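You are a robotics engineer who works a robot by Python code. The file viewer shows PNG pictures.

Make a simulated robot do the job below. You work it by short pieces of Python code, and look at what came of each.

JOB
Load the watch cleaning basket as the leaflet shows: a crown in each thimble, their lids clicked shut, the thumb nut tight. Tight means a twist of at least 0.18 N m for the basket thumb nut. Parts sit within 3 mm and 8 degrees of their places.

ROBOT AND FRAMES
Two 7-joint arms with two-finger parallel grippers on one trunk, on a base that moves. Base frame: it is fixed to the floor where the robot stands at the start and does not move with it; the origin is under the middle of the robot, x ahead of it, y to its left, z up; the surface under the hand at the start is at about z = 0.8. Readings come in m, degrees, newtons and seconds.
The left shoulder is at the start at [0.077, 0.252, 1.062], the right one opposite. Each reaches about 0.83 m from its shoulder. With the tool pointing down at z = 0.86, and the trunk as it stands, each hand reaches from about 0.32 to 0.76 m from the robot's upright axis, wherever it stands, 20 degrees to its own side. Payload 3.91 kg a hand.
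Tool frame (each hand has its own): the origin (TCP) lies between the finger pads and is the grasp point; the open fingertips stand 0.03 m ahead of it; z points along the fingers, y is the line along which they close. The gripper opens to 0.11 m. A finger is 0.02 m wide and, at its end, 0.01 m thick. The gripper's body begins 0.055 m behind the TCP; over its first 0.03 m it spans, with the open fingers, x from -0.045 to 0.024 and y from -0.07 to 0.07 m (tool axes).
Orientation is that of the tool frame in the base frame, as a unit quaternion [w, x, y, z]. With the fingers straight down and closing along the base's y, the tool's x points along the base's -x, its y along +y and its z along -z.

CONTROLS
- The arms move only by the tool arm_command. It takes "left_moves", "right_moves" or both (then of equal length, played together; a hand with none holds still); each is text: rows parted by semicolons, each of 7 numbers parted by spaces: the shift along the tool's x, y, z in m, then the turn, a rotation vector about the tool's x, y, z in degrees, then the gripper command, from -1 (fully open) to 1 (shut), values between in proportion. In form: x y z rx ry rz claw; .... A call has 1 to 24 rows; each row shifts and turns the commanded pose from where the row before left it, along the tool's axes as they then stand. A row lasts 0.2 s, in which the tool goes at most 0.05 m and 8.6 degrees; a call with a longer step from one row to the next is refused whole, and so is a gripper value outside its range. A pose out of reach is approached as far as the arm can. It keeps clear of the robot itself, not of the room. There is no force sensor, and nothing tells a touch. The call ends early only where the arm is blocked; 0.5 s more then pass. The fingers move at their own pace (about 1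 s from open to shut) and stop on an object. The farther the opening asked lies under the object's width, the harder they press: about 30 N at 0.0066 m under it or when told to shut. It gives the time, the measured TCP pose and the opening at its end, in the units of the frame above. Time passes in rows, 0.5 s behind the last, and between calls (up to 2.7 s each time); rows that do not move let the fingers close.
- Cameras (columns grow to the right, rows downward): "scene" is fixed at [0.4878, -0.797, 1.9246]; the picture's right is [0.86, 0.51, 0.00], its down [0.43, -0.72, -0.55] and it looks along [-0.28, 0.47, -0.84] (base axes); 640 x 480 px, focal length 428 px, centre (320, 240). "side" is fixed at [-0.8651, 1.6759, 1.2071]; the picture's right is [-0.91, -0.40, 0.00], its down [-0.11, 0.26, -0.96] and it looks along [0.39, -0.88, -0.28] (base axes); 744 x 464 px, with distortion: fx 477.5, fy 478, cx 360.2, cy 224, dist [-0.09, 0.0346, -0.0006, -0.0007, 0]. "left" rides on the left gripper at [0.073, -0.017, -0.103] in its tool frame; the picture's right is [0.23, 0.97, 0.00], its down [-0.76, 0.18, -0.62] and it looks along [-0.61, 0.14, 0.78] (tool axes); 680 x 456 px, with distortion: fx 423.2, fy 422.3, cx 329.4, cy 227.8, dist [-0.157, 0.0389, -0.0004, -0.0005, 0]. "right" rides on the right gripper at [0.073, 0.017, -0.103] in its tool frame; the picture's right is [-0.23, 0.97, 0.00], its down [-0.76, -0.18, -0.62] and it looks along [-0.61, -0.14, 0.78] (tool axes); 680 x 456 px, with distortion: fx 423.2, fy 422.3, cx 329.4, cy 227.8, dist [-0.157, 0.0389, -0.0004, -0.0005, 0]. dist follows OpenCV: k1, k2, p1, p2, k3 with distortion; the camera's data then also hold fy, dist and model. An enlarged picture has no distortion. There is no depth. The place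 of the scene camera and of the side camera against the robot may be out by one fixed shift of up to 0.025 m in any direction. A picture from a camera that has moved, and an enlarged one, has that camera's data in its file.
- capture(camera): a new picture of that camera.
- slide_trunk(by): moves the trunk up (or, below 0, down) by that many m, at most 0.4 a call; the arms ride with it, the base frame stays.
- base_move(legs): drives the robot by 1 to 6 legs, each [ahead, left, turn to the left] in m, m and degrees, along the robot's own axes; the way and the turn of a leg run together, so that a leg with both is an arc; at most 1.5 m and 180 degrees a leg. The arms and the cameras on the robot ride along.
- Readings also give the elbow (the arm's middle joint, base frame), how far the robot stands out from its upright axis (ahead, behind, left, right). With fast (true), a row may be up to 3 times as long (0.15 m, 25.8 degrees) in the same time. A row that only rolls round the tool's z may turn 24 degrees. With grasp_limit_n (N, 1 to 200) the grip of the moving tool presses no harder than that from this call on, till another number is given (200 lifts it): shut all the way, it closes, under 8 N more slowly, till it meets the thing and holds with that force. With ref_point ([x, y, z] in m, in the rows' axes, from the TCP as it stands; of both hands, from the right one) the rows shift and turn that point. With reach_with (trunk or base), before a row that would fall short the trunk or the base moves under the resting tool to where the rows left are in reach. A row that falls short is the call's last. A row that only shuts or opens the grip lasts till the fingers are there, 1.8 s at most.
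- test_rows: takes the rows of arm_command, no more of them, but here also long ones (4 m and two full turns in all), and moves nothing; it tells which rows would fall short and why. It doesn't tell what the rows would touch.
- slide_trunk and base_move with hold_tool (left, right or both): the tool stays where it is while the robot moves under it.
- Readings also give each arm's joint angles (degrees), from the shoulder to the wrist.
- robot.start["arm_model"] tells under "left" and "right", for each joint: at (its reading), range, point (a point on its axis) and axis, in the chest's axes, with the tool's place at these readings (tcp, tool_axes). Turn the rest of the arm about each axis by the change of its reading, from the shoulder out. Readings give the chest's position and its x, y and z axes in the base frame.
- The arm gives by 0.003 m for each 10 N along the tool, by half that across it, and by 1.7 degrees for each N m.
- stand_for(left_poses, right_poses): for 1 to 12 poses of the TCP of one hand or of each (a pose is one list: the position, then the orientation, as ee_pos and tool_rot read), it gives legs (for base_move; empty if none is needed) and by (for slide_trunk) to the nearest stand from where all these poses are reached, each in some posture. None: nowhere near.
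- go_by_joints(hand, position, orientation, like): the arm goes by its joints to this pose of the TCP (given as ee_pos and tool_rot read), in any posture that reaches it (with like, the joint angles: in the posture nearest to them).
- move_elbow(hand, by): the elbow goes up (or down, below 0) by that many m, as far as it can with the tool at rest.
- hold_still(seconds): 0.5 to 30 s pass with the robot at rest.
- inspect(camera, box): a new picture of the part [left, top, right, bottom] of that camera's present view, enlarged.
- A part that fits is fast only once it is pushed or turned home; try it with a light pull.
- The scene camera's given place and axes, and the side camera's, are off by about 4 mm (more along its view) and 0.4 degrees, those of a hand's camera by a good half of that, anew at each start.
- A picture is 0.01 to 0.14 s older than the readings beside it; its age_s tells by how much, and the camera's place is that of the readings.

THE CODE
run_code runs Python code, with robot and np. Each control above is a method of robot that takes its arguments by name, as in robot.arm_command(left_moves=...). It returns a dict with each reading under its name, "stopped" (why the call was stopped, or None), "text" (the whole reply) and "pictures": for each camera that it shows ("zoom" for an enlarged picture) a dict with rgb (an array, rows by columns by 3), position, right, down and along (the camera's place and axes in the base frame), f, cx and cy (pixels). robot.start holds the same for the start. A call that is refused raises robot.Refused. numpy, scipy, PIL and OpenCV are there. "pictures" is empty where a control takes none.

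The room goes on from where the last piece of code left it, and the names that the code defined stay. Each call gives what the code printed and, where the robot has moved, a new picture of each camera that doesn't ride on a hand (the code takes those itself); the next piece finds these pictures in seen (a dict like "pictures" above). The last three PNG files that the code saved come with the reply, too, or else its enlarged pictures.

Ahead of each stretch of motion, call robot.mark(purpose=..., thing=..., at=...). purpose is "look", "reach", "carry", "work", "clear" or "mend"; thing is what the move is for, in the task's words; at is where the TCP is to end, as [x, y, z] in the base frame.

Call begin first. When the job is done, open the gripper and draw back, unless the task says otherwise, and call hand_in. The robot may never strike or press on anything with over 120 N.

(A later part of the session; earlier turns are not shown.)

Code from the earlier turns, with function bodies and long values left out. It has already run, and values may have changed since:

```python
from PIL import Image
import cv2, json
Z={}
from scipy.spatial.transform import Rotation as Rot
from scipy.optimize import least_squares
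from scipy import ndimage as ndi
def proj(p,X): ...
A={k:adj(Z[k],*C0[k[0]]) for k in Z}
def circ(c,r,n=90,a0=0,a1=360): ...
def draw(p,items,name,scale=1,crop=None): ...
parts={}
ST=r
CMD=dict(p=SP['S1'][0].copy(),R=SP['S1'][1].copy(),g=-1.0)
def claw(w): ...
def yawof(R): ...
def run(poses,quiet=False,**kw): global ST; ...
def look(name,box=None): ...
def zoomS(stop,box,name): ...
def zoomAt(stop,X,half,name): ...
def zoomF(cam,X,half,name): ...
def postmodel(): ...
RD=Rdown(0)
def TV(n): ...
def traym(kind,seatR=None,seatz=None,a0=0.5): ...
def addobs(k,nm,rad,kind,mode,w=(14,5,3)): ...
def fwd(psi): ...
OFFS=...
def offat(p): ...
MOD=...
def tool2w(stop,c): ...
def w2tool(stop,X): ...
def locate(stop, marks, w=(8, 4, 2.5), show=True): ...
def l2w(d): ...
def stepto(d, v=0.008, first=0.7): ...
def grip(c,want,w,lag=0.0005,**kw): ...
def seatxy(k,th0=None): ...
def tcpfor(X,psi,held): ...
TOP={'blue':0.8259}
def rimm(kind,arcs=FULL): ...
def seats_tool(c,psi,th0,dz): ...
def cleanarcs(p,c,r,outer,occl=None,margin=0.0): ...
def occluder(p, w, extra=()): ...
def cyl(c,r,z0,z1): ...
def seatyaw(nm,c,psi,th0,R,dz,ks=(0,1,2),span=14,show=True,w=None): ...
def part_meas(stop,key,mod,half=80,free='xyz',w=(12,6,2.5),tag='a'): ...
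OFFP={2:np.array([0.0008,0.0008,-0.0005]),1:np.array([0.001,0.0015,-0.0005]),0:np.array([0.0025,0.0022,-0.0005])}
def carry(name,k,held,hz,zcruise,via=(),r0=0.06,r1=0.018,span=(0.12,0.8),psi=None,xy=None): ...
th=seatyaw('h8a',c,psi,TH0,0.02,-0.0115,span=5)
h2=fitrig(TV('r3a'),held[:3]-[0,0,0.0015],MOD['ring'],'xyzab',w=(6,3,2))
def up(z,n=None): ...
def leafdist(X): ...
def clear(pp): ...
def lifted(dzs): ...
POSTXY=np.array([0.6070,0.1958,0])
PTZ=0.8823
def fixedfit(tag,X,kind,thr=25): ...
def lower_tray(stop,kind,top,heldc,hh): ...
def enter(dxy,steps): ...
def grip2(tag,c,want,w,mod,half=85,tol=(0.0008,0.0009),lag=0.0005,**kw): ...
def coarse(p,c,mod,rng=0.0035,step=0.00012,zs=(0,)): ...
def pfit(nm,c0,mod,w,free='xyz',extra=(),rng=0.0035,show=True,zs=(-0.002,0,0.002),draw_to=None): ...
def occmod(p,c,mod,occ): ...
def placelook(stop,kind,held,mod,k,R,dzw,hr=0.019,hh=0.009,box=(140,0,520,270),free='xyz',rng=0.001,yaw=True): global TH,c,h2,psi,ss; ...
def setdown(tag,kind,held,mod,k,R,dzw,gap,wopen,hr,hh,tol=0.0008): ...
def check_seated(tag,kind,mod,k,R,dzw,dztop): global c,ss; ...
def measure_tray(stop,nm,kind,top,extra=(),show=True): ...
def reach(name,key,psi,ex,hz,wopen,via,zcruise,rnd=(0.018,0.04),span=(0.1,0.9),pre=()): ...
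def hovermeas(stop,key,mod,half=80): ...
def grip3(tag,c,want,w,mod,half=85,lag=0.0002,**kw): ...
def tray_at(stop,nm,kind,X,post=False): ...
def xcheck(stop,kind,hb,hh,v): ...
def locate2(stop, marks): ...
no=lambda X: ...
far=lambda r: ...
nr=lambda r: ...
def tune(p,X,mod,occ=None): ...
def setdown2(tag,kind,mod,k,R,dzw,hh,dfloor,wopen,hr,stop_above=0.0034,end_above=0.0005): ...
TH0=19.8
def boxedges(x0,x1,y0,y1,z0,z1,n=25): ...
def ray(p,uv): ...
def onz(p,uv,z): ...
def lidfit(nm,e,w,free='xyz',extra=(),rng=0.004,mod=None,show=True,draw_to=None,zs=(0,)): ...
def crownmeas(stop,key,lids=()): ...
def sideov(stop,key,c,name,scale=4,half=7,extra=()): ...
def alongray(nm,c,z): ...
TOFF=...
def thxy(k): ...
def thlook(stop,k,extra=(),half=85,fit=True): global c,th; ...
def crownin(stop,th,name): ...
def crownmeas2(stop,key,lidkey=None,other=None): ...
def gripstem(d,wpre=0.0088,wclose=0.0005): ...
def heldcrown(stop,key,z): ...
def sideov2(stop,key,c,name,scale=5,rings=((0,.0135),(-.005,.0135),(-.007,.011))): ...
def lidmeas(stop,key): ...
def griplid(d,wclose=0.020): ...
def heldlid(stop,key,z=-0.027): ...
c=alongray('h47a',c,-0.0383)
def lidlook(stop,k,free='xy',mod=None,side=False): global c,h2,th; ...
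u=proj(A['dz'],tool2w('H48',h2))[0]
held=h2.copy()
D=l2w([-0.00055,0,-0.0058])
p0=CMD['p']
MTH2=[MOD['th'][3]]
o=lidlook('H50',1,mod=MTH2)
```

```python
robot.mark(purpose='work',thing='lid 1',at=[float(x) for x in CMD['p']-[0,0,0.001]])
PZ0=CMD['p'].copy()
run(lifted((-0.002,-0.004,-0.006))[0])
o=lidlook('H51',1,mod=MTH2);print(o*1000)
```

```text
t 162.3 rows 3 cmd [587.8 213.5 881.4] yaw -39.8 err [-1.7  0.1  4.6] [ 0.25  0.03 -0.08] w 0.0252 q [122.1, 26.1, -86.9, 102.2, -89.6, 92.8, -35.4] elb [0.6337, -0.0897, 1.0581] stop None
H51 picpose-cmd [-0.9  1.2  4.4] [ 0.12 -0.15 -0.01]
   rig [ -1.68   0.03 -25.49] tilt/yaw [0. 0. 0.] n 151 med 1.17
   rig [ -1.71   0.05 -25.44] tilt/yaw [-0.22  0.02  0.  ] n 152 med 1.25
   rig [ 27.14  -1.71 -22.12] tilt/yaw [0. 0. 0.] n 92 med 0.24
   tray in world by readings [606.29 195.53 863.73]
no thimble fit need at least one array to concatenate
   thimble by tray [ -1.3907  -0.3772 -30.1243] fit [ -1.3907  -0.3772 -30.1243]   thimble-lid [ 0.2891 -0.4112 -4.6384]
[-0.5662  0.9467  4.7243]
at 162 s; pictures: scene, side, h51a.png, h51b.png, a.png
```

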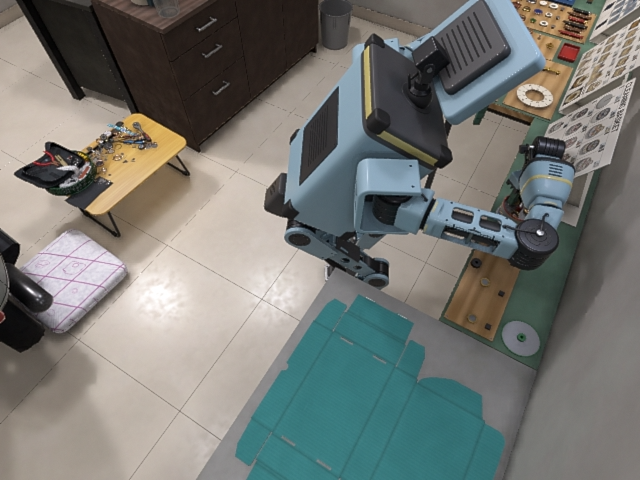

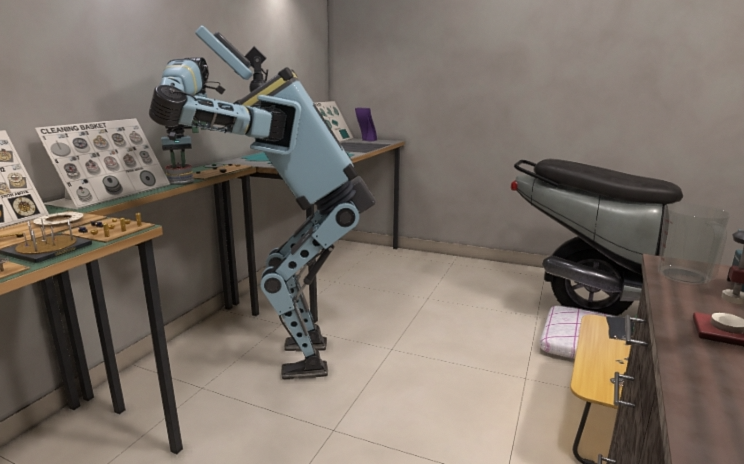

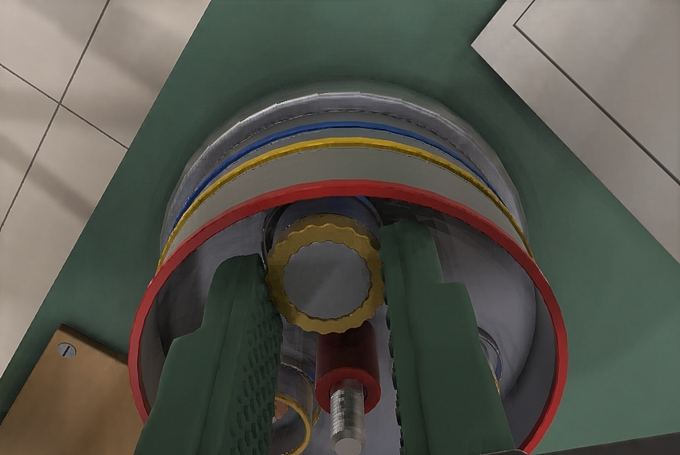

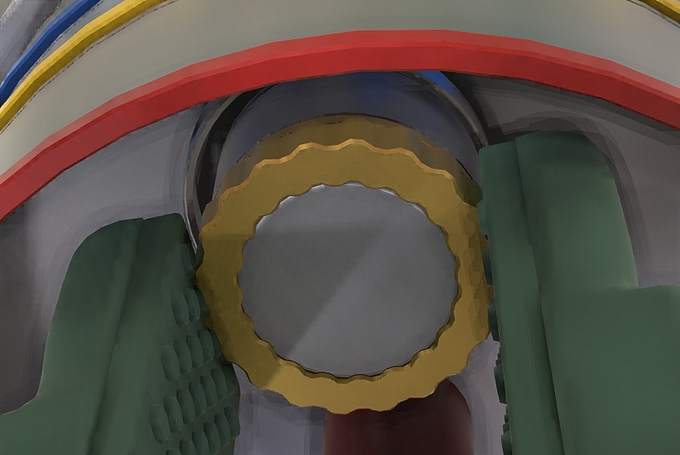

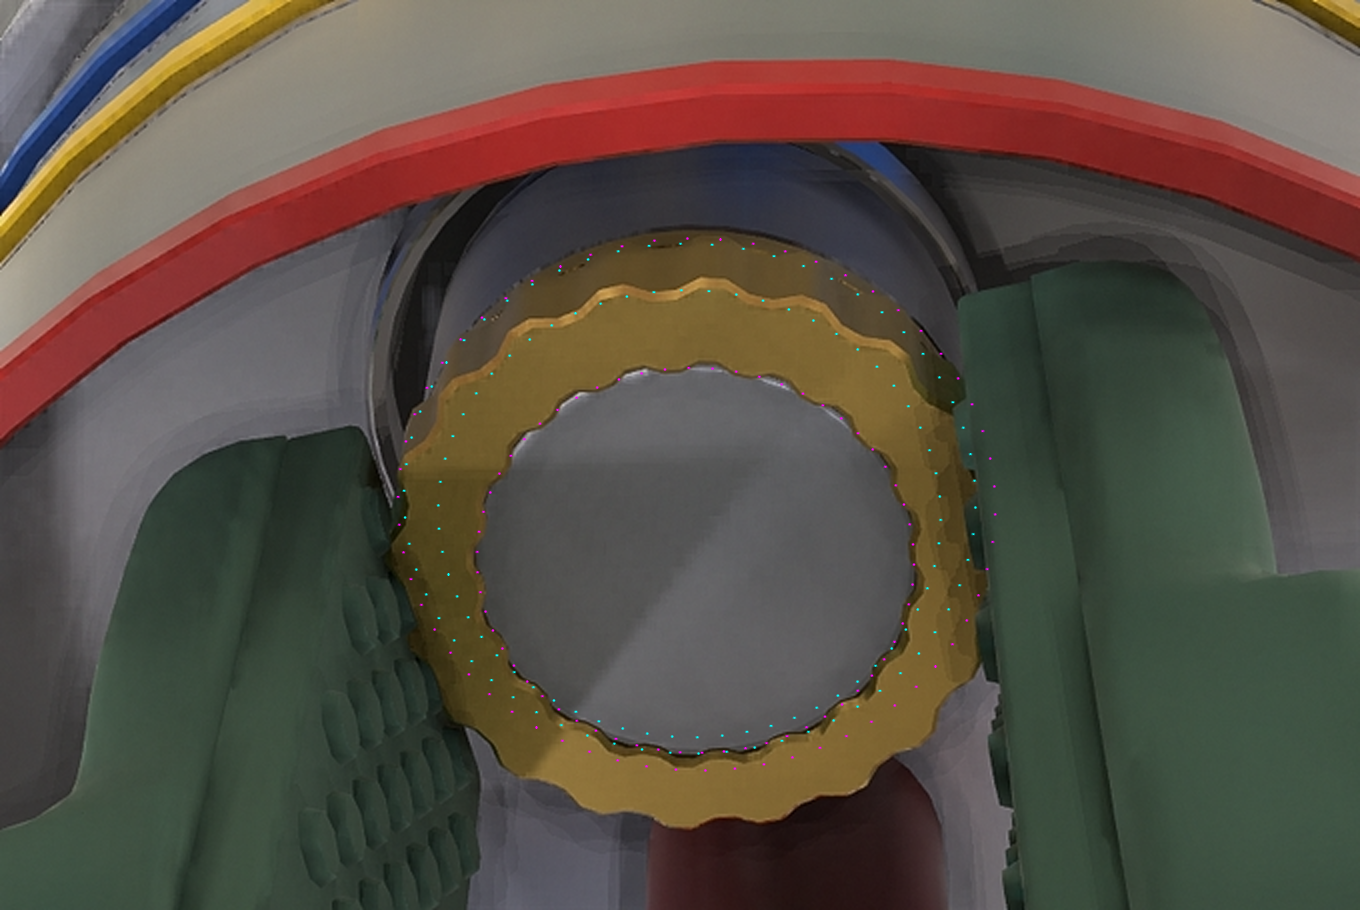

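```python
run(lifted((0.004,0.0075))[0])
o=lidlook('H52',1,mod=MTH2);print(o*1000)
def pair(ns,crop,name,scale=2):
    ims=[cv2.resize(np.asarray(Z[n]['rgb']).astype(np.uint8)[crop[1]:crop[3],crop[0]:crop[2]],None,fx=scale,fy=scale,interpolation=cv2.INTER_CUBIC) for n in ns]
    Image.fromarray(np.vstack(ims)).save(name+'.png')
pair(['h50b','h51b','h52b'],(150,50,550,200),'b')
```

```text
t 163.2 rows 2 cmd [587.8 213.5 888.9] yaw -39.8 err [-2.   1.9  0. ] [ 0.08  0.22 -0.08] w 0.0252 q [122.3, 25.9, -86.7, 102.1, -89.3, 93.1, -35.3] elb [0.6388, -0.0866, 1.059] stop None
H52 picpose-cmd [-1.5  1.3 -1. ] [ 0.01  0.16 -0.09]
   rig [ -1.73   0.06 -25.37] tilt/yaw [0. 0. 0.] n 152 med 1.09
   rig [ -1.72   0.06 -25.41] tilt/yaw [-0.36 -0.02  0.  ] n 151 med 1.20
   rig [ 28.36  -1.94 -24.15] tilt/yaw [0. 0. 0.] n 91 med 0.23
   tray in world by readings [606.51 195.47 864.16]
no thimble fit need at least one array to concatenate
   thimble by tray [ -0.1678  -0.6044 -32.1483] fit [ -0.1678  -0.6044 -32.1483]   thimble-lid [ 1.5628 -0.6664 -6.778 ]
[-1.3603  1.9041 -0.7517]
at 163 s; pictures: scene, side, h52b.png, a.png, b.png
```

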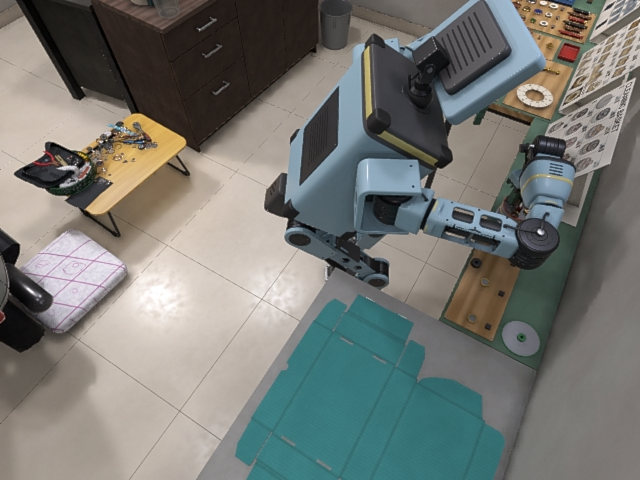

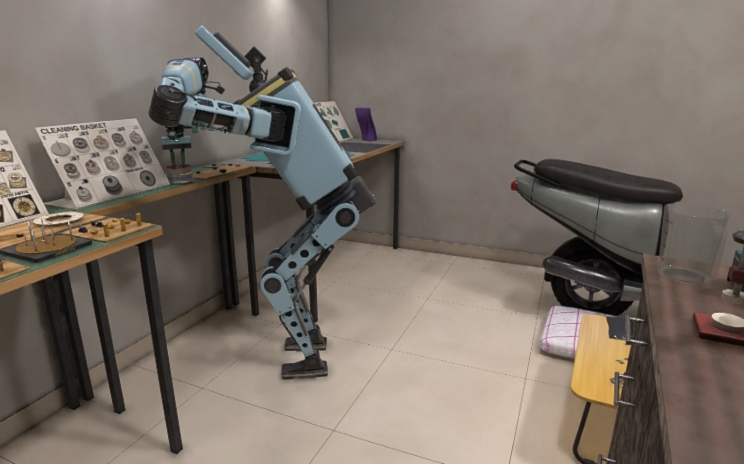

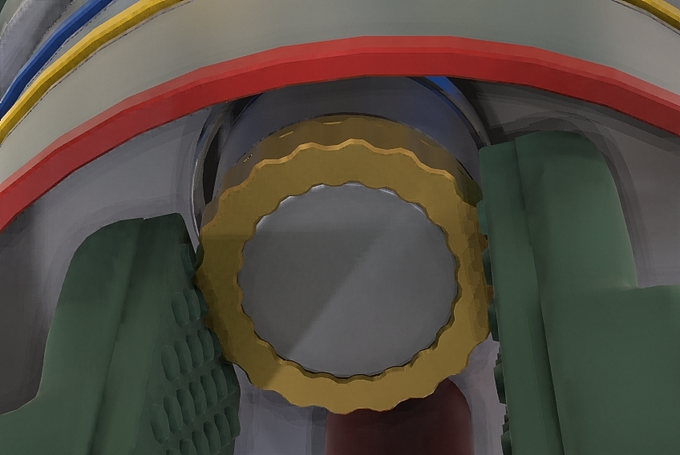

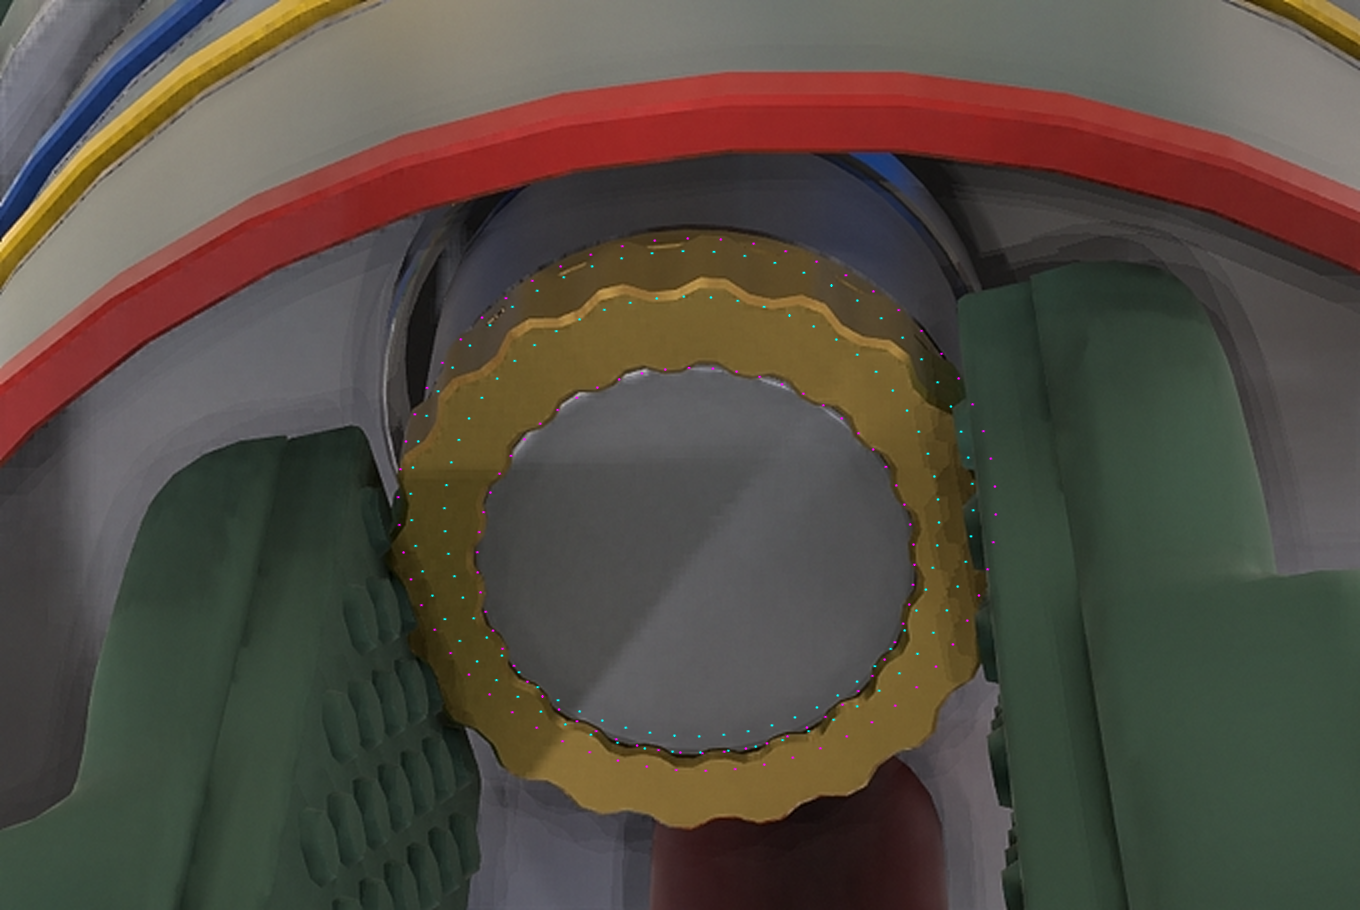

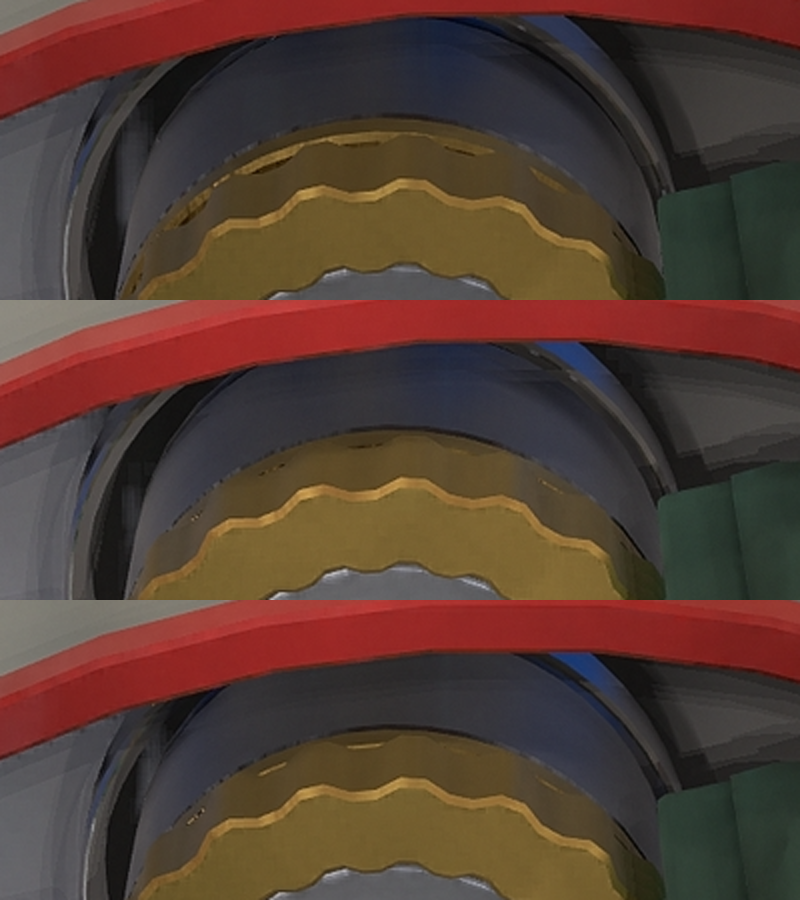

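```python
psi=yawof(CMD['R']);s=seats_tool(c,psi,TH0,-0.0202)[1];print(s*1000,h2*1000)
draw(TV('h52b'),[circ(s,.0147,120),(circ([h2[0],h2[1],h2[2]-0.0199],.013,120),(0,255,255))],'a',2)
c48,_=measure_tray('H48','h48a','red',TOP['red'],[cyl(held,.0137,held[2]-.005,held[2])]);s48=seats_tool(c48,psi,TH0,-0.0202)[1]
draw(TV('h48b'),[circ(s48,.0147,120)],'b',2)
```

```text
[ -0.6387  -1.7332 -44.3483] [ -1.7306   0.062  -25.3703]
   rig [ 26.81  -0.01 -34.08] tilt/yaw [0. 0. 0.] n 92 med 0.25
   tray in world by readings [605.94 194.32 864.58]
at 163 s; pictures: a.png, b.png
```

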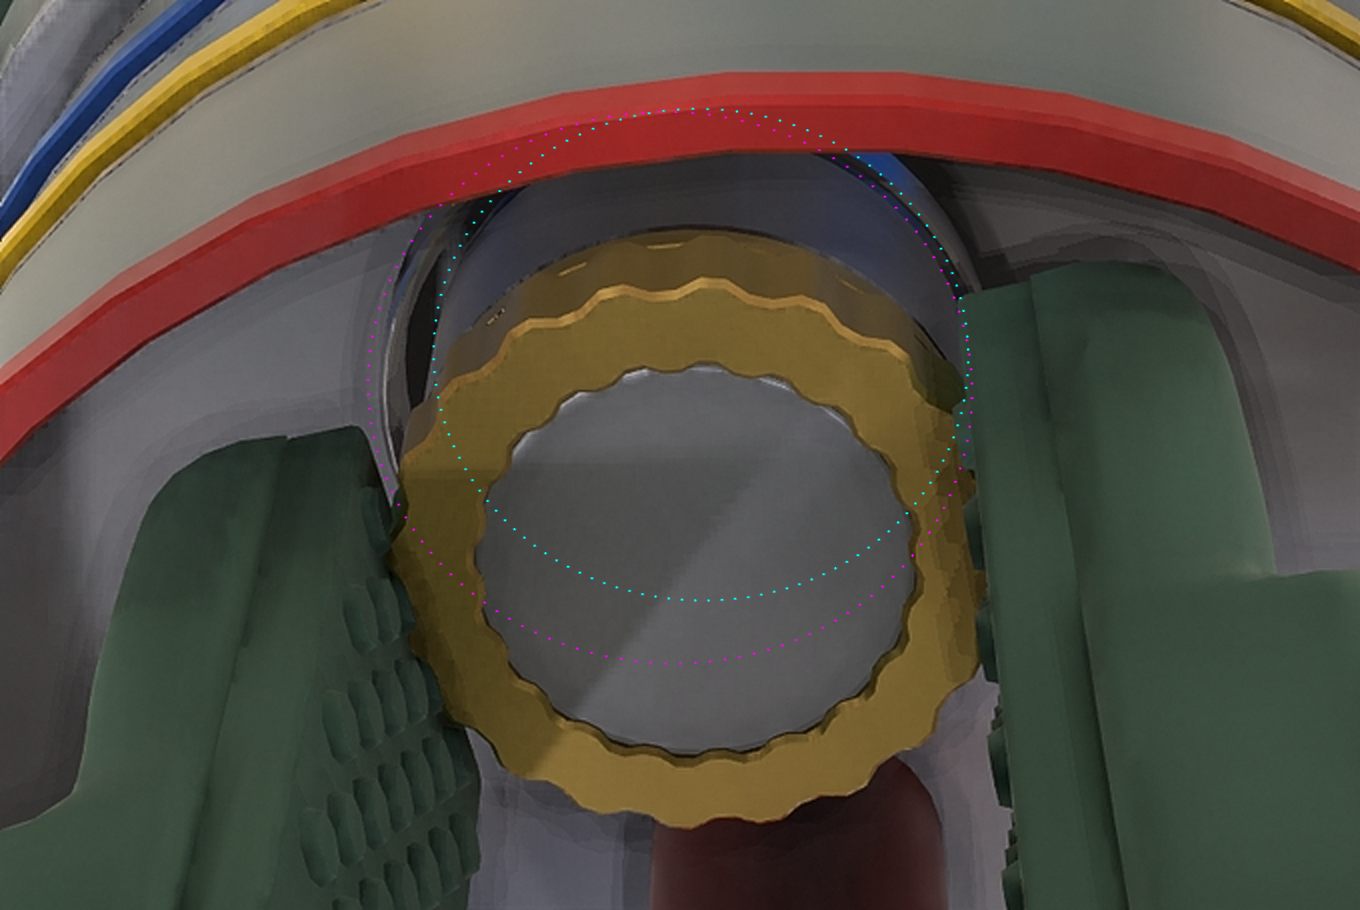

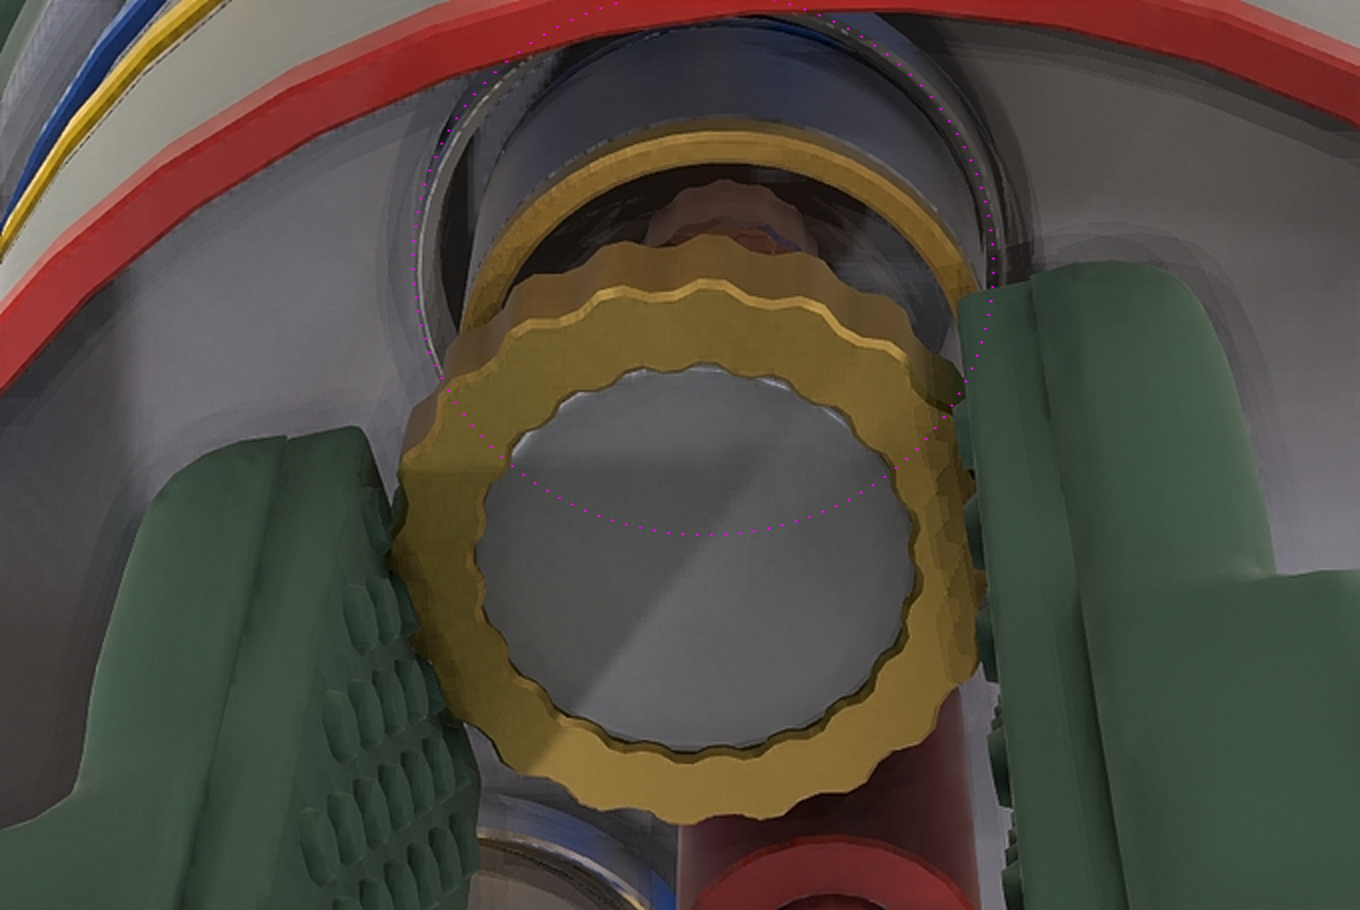

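```python
robot.mark(purpose='clear',thing='lid 1',at=[float(x) for x in CMD['p']-[0,0,0.002]])
D=l2w([0.0009,-0.0007,-0.0018]);p0=CMD['p']
run([(p0+D*[1,1,0.5],CMD['R'],CMD['g']),(p0+D,CMD['R'],CMD['g']),(p0+D,CMD['R'],CMD['g']),(p0+D,CMD['R'],claw(0.0325))])
TH0=17.8
o=lidlook('R14',1,mod=MTH2);print(o*1000)
pair(['h50b','h51b','r14b'],(150,50,550,200),'b')
TH=seatyaw('r14a',c,yawof(CMD['R']),TH0,0.0147,-0.0202,span=5)
```

```text
t 164.3 rows 4 cmd [588.1 212.4 887.1] yaw -39.8 err [-1.4  2.3  0. ] [ 0.19  0.18 -0.08] w 0.0323 q [122.1, 26.2, -86.8, 102.5, -89.4, 92.9, -35.2] elb [0.6374, -0.0885, 1.0598] stop None
R14 picpose-cmd [-1.4  1.1 -1.6] [0.17 0.07 0.03]
   rig [ -1.22   0.04 -26.07] tilt/yaw [0. 0. 0.] n 187 med 1.57
   rig [ -1.12   0.01 -26.26] tilt/yaw [ 0.13 -0.22  0.  ] n 188 med 1.51
   rig [ 27.23  -0.85 -22.51] tilt/yaw [0. 0. 0.] n 94 med 0.24
   tray in world by readings [606.98 196.11 863.67]
no thimble fit need at least one array to concatenate
   thimble by tray [ -1.2726   1.4968 -30.5101] fit [ -1.2726   1.4968 -30.5101]   thimble-lid [-0.0496  1.4538 -4.4439]
[-1.4332  1.4581 -0.5899]
r14a seat yaw 20.55 score 1.4 median 1.2
at 164 s; pictures: scene, side, r14b.png, a.png, b.png
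```

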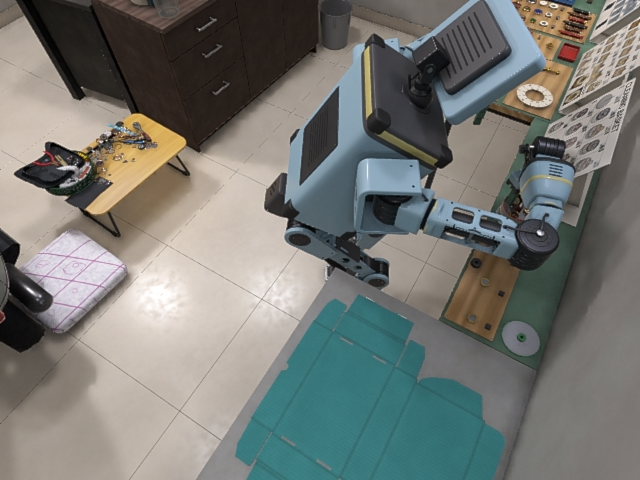

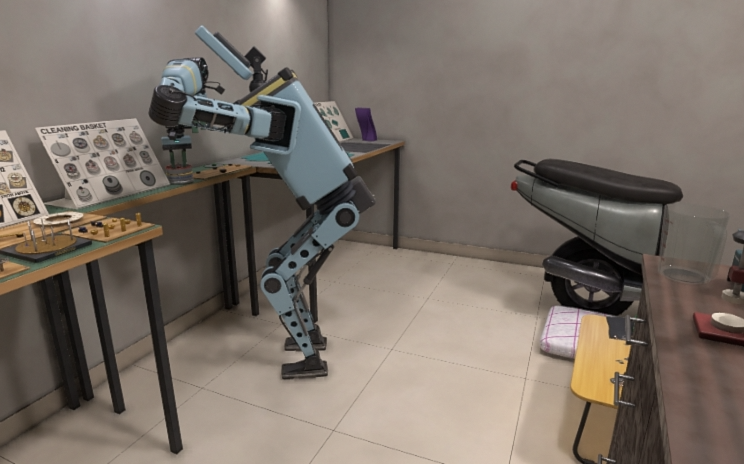

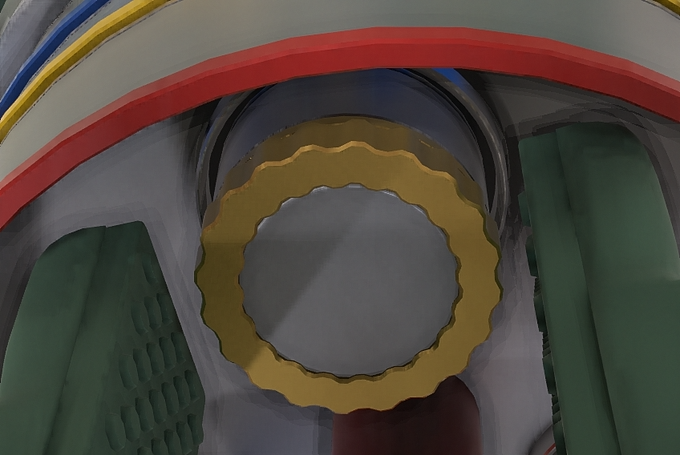

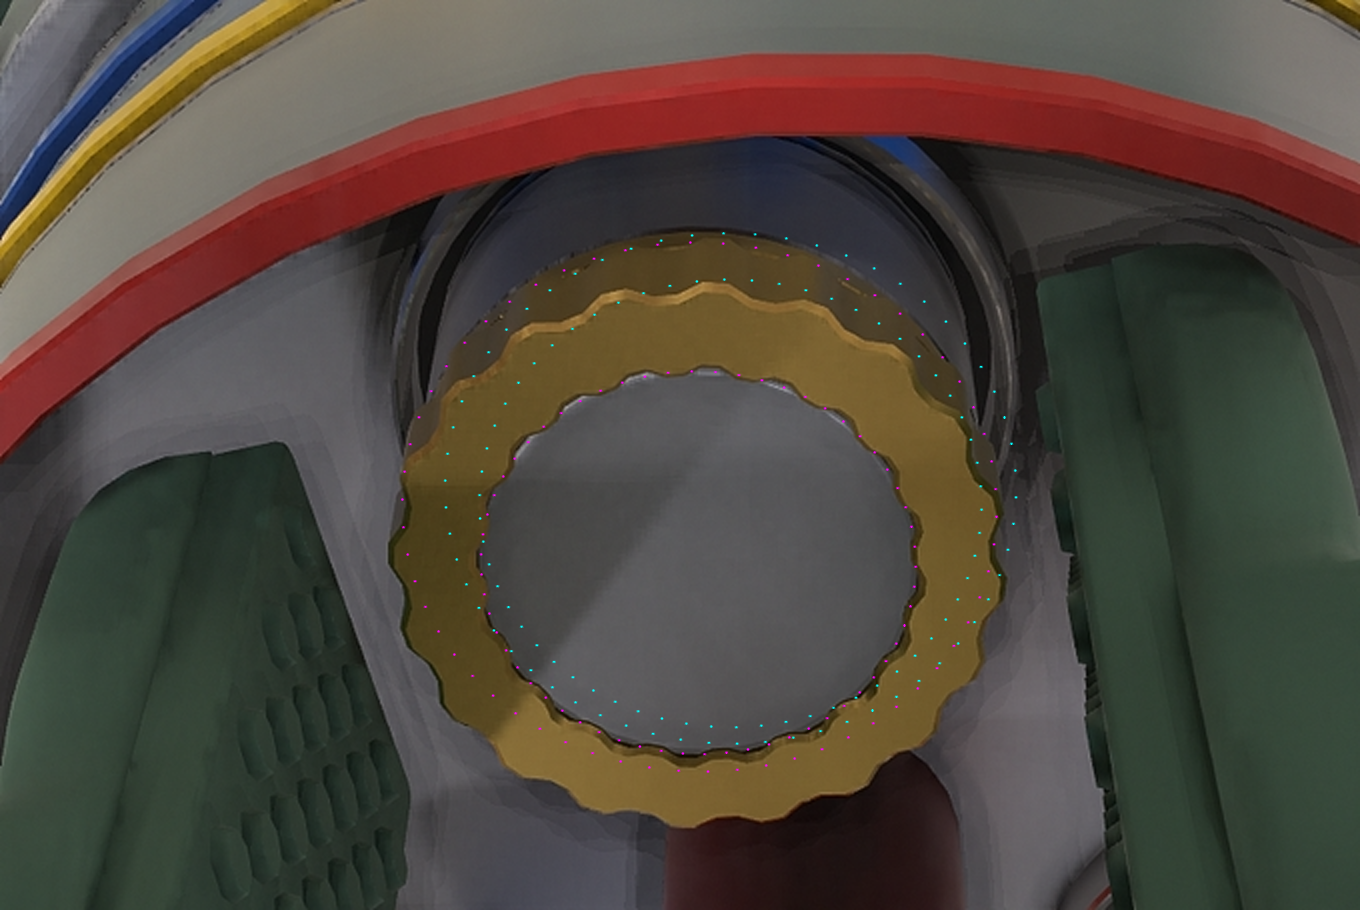

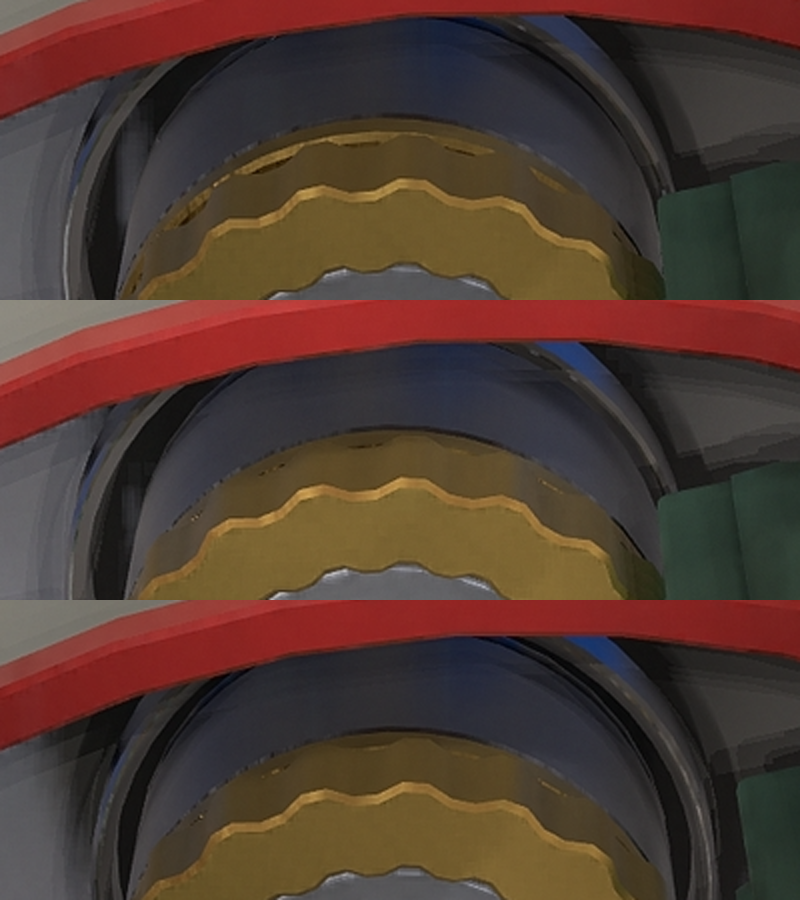

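```python
def shiftof(n0,n1,box):
    a=np.asarray(Z[n0]['rgb']).astype(np.float32);b=np.asarray(Z[n1]['rgb']).astype(np.float32)
    f=lambda im:cv2.GaussianBlur(((im[...,1]-im[...,0])/(im.sum(2)+30)*300).astype(np.float32),(0,0),1.0)
    fa,fb=f(a),f(b);yy,xx=np.mgrid[box[1]:box[3],box[0]:box[2]]
    dx=Z[n1]['cx']-Z[n0]['cx'];dy=Z[n1]['cy']-Z[n0]['cy']
    s=least_squares(lambda u:(ndi.map_coordinates(fb,[yy+dy+u[1],xx+dx+u[0]],order=1)-fa[yy,xx]).ravel(),[0.01,0.01],diff_step=None,loss='soft_l1',x_scale=1.0,jac='3-point')
    return s.x
for n in ['h49b','h50b','h51b','h52b']:
    print(n,Z[n]['f'],Z[n]['cx'],Z[n]['cy'],'left',shiftof('h49b',n,(60,205,180,260)),'right',shiftof('h49b',n,(560,120,640,200)))
print('px per mm',Z['h49b']['f']/150)
pair(['h50b','h51b','h52b'],(100,170,600,270),'a',2.7)
```

```text
h49b 1640.6 377.5 544.1 left [ 0. -0.] right [ 0. -0.]
h50b 1640.6 377.5 544.1 left [-0.1956 -0.1034] right [-0.236  -0.4539]
h51b 1640.6 377.5 544.1 left [-0.2474 -0.1247] right [0.4979 0.7192]
h52b 1640.6 377.5 544.1 left [ 0.3125 -0.229 ] right [-0.0114  0.3515]
px per mm 10.937333333333333
at 164 s; pictures: a.png
```

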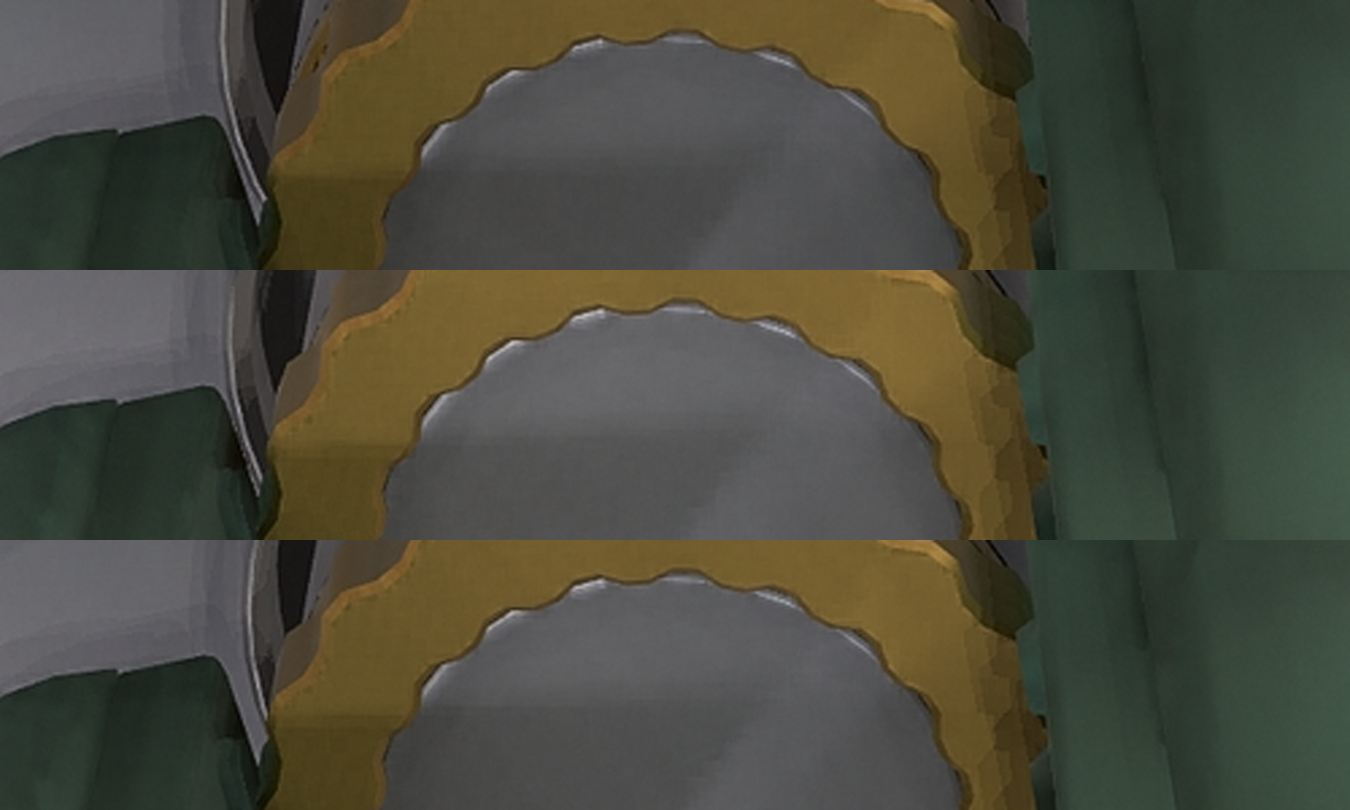

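```python
PSI={0:17.8,1:-42.2,2:-102.2};TOFF[1]=np.zeros(3)
reach('lid 2','lid2',-65,0.001,0.8465,0.038,[up(0.928)],0.897,rnd=(0.016,0.05),span=(0.25,0.9))
c=lidmeas('H53','lid2')
```

```text
t 167.1 rows 11 cmd [606.5 -71.2 848.2] yaw -65.0 err [-0.7 -1.3  0.1] [-0.    0.    0.07] w 0.0384 q [113.2, 79.4, -85.8, 133.6, -94.3, 87.9, -32.1] elb [0.5389, -0.3741, 1.0518] stop None
H53 picpose-cmd [-1.3 -2.5 -1. ] [-0.09  0.01 -0.09]
   rig [ -0.48  -0.77 -37.49] tilt/yaw [0. 0. 0.] n 184 med 1.73
   expected [ -1.2698   0.2304 -37.7055]
at 167 s; pictures: scene, side, b.png, dz.png, a.png
```

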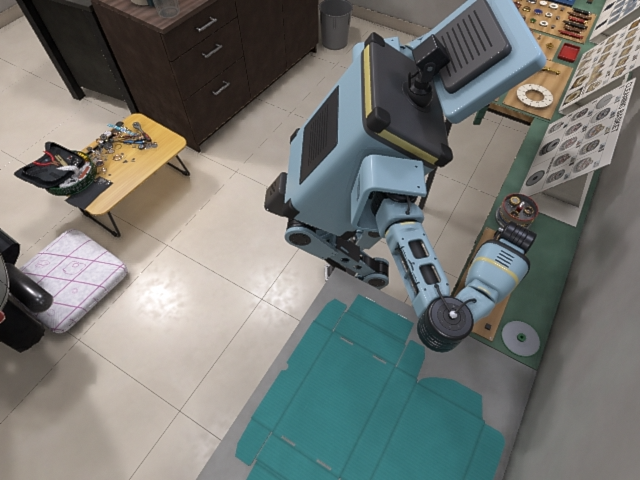

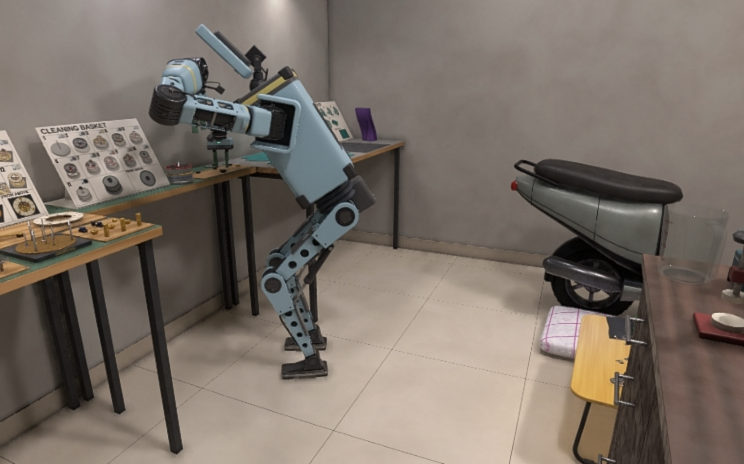

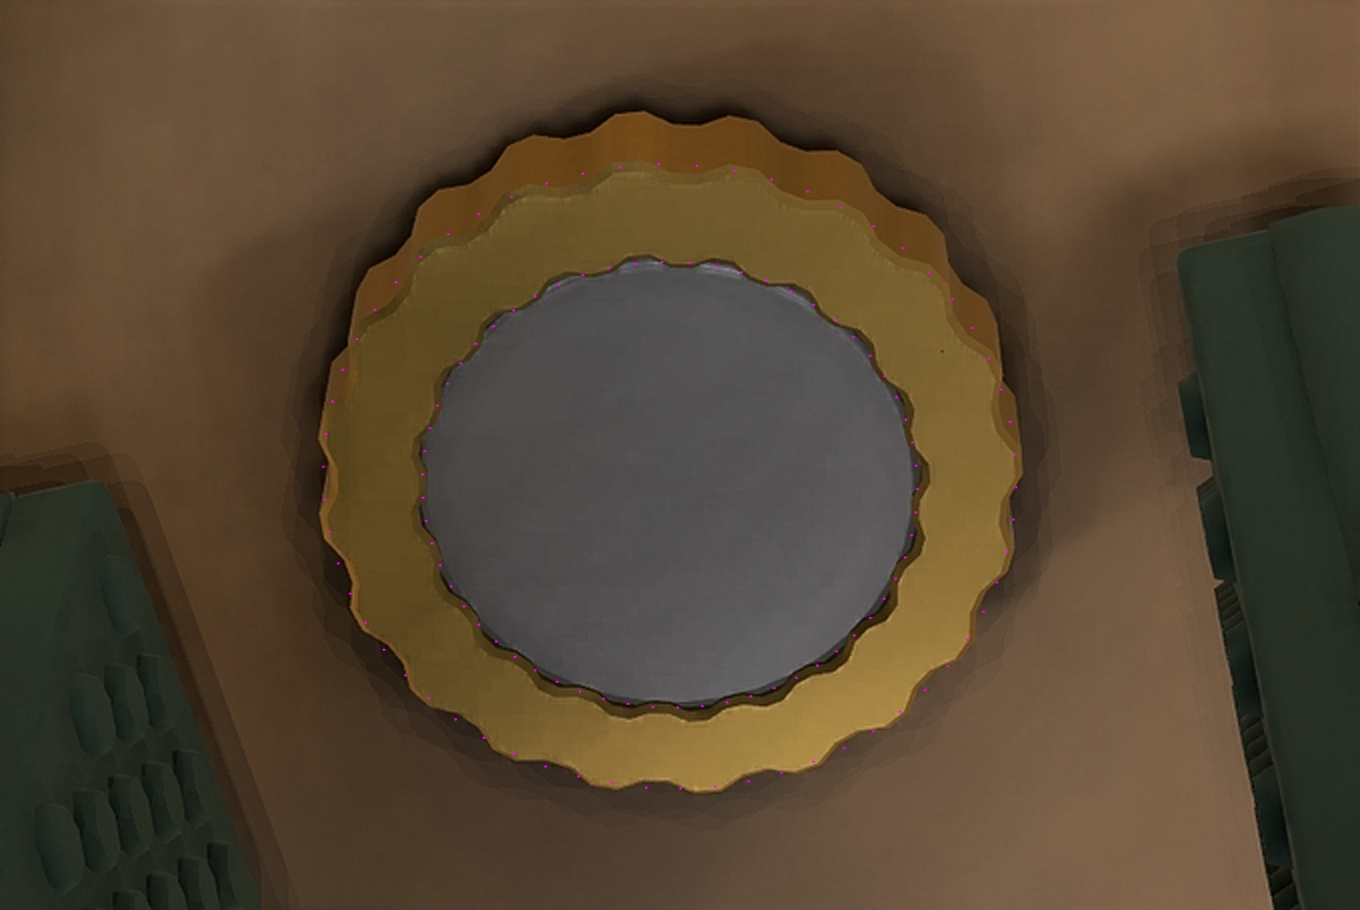

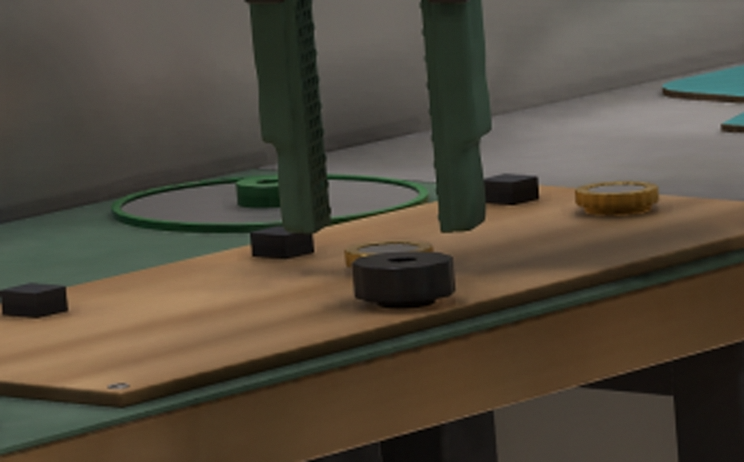

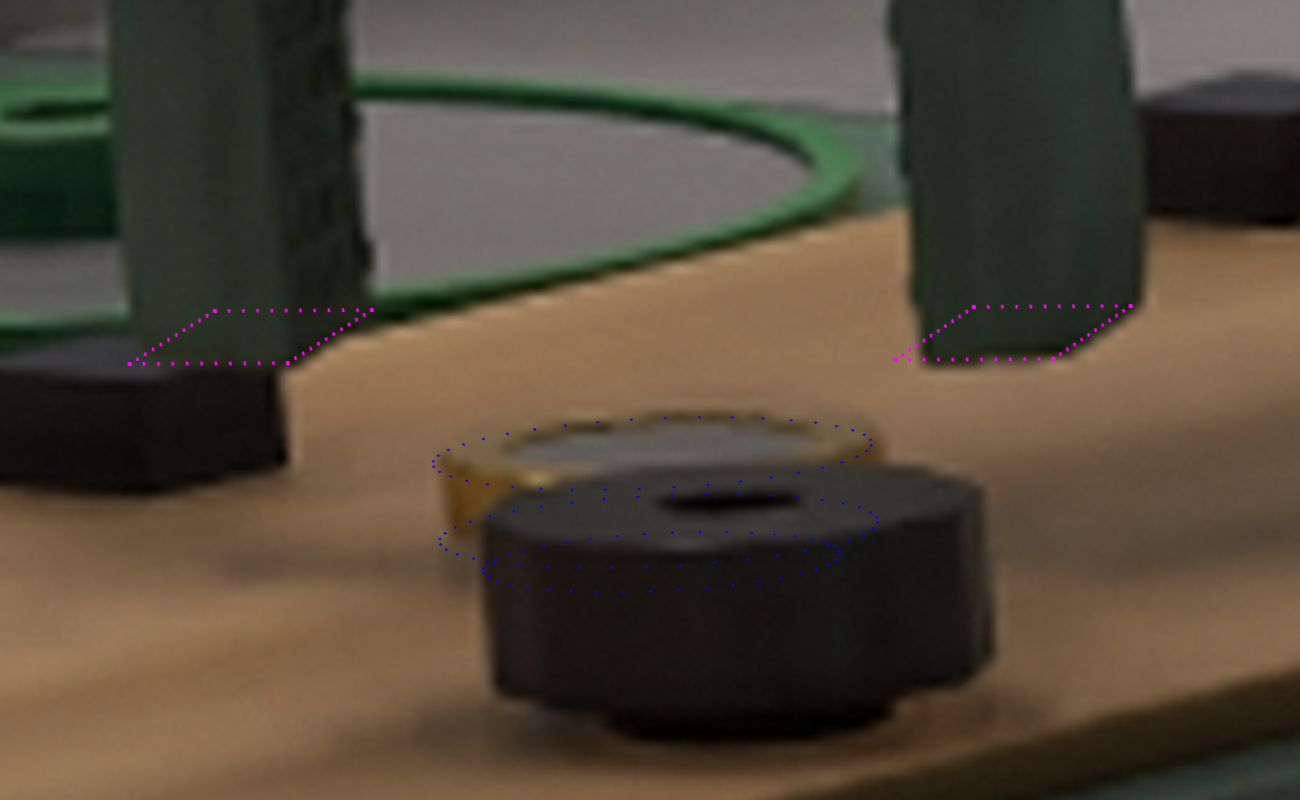

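```python
o=(parts['lid2']-CMD['R']@RD.T@c[:3])-CMD['p'];OFFS.append((parts['lid2'],(o+[-0.0013,0.0007,-0.0015])/2));print(o*1000,c*1000)
griplid(np.array([-0.0014,-0.0008,-0.0098]))
held=heldlid('G17','lid2');print(held*1000)
```

```text
[-0.4744 -0.7865 -0.6613] [ -0.481   -0.7665 -37.4945]
t 168.5 rows 4 cmd [605.2 -70.2 838.4] yaw -65.0 err [-0.4 -0.1 -1.8] [0.06 0.1  0.07] w 0.0254 q [111.7, 78.7, -86.6, 133.5, -96.1, 86.5, -31.5] elb [0.5402, -0.3703, 1.0469] stop None
G17 picpose-cmd [-1.4 -1.  -2.3] [0.03 0.03 0.09]
   rig [  2.88  -0.14 -26.64] tilt/yaw [0. 0. 0.] n 150 med 1.75
   rig [  2.66  -0.09 -26.26] tilt/yaw [0.13 0.47 0.  ] n 149 med 1.67
[  2.8773  -0.1364 -26.6362]
at 169 s; pictures: scene, side, b.png, dz.png, a.png
```

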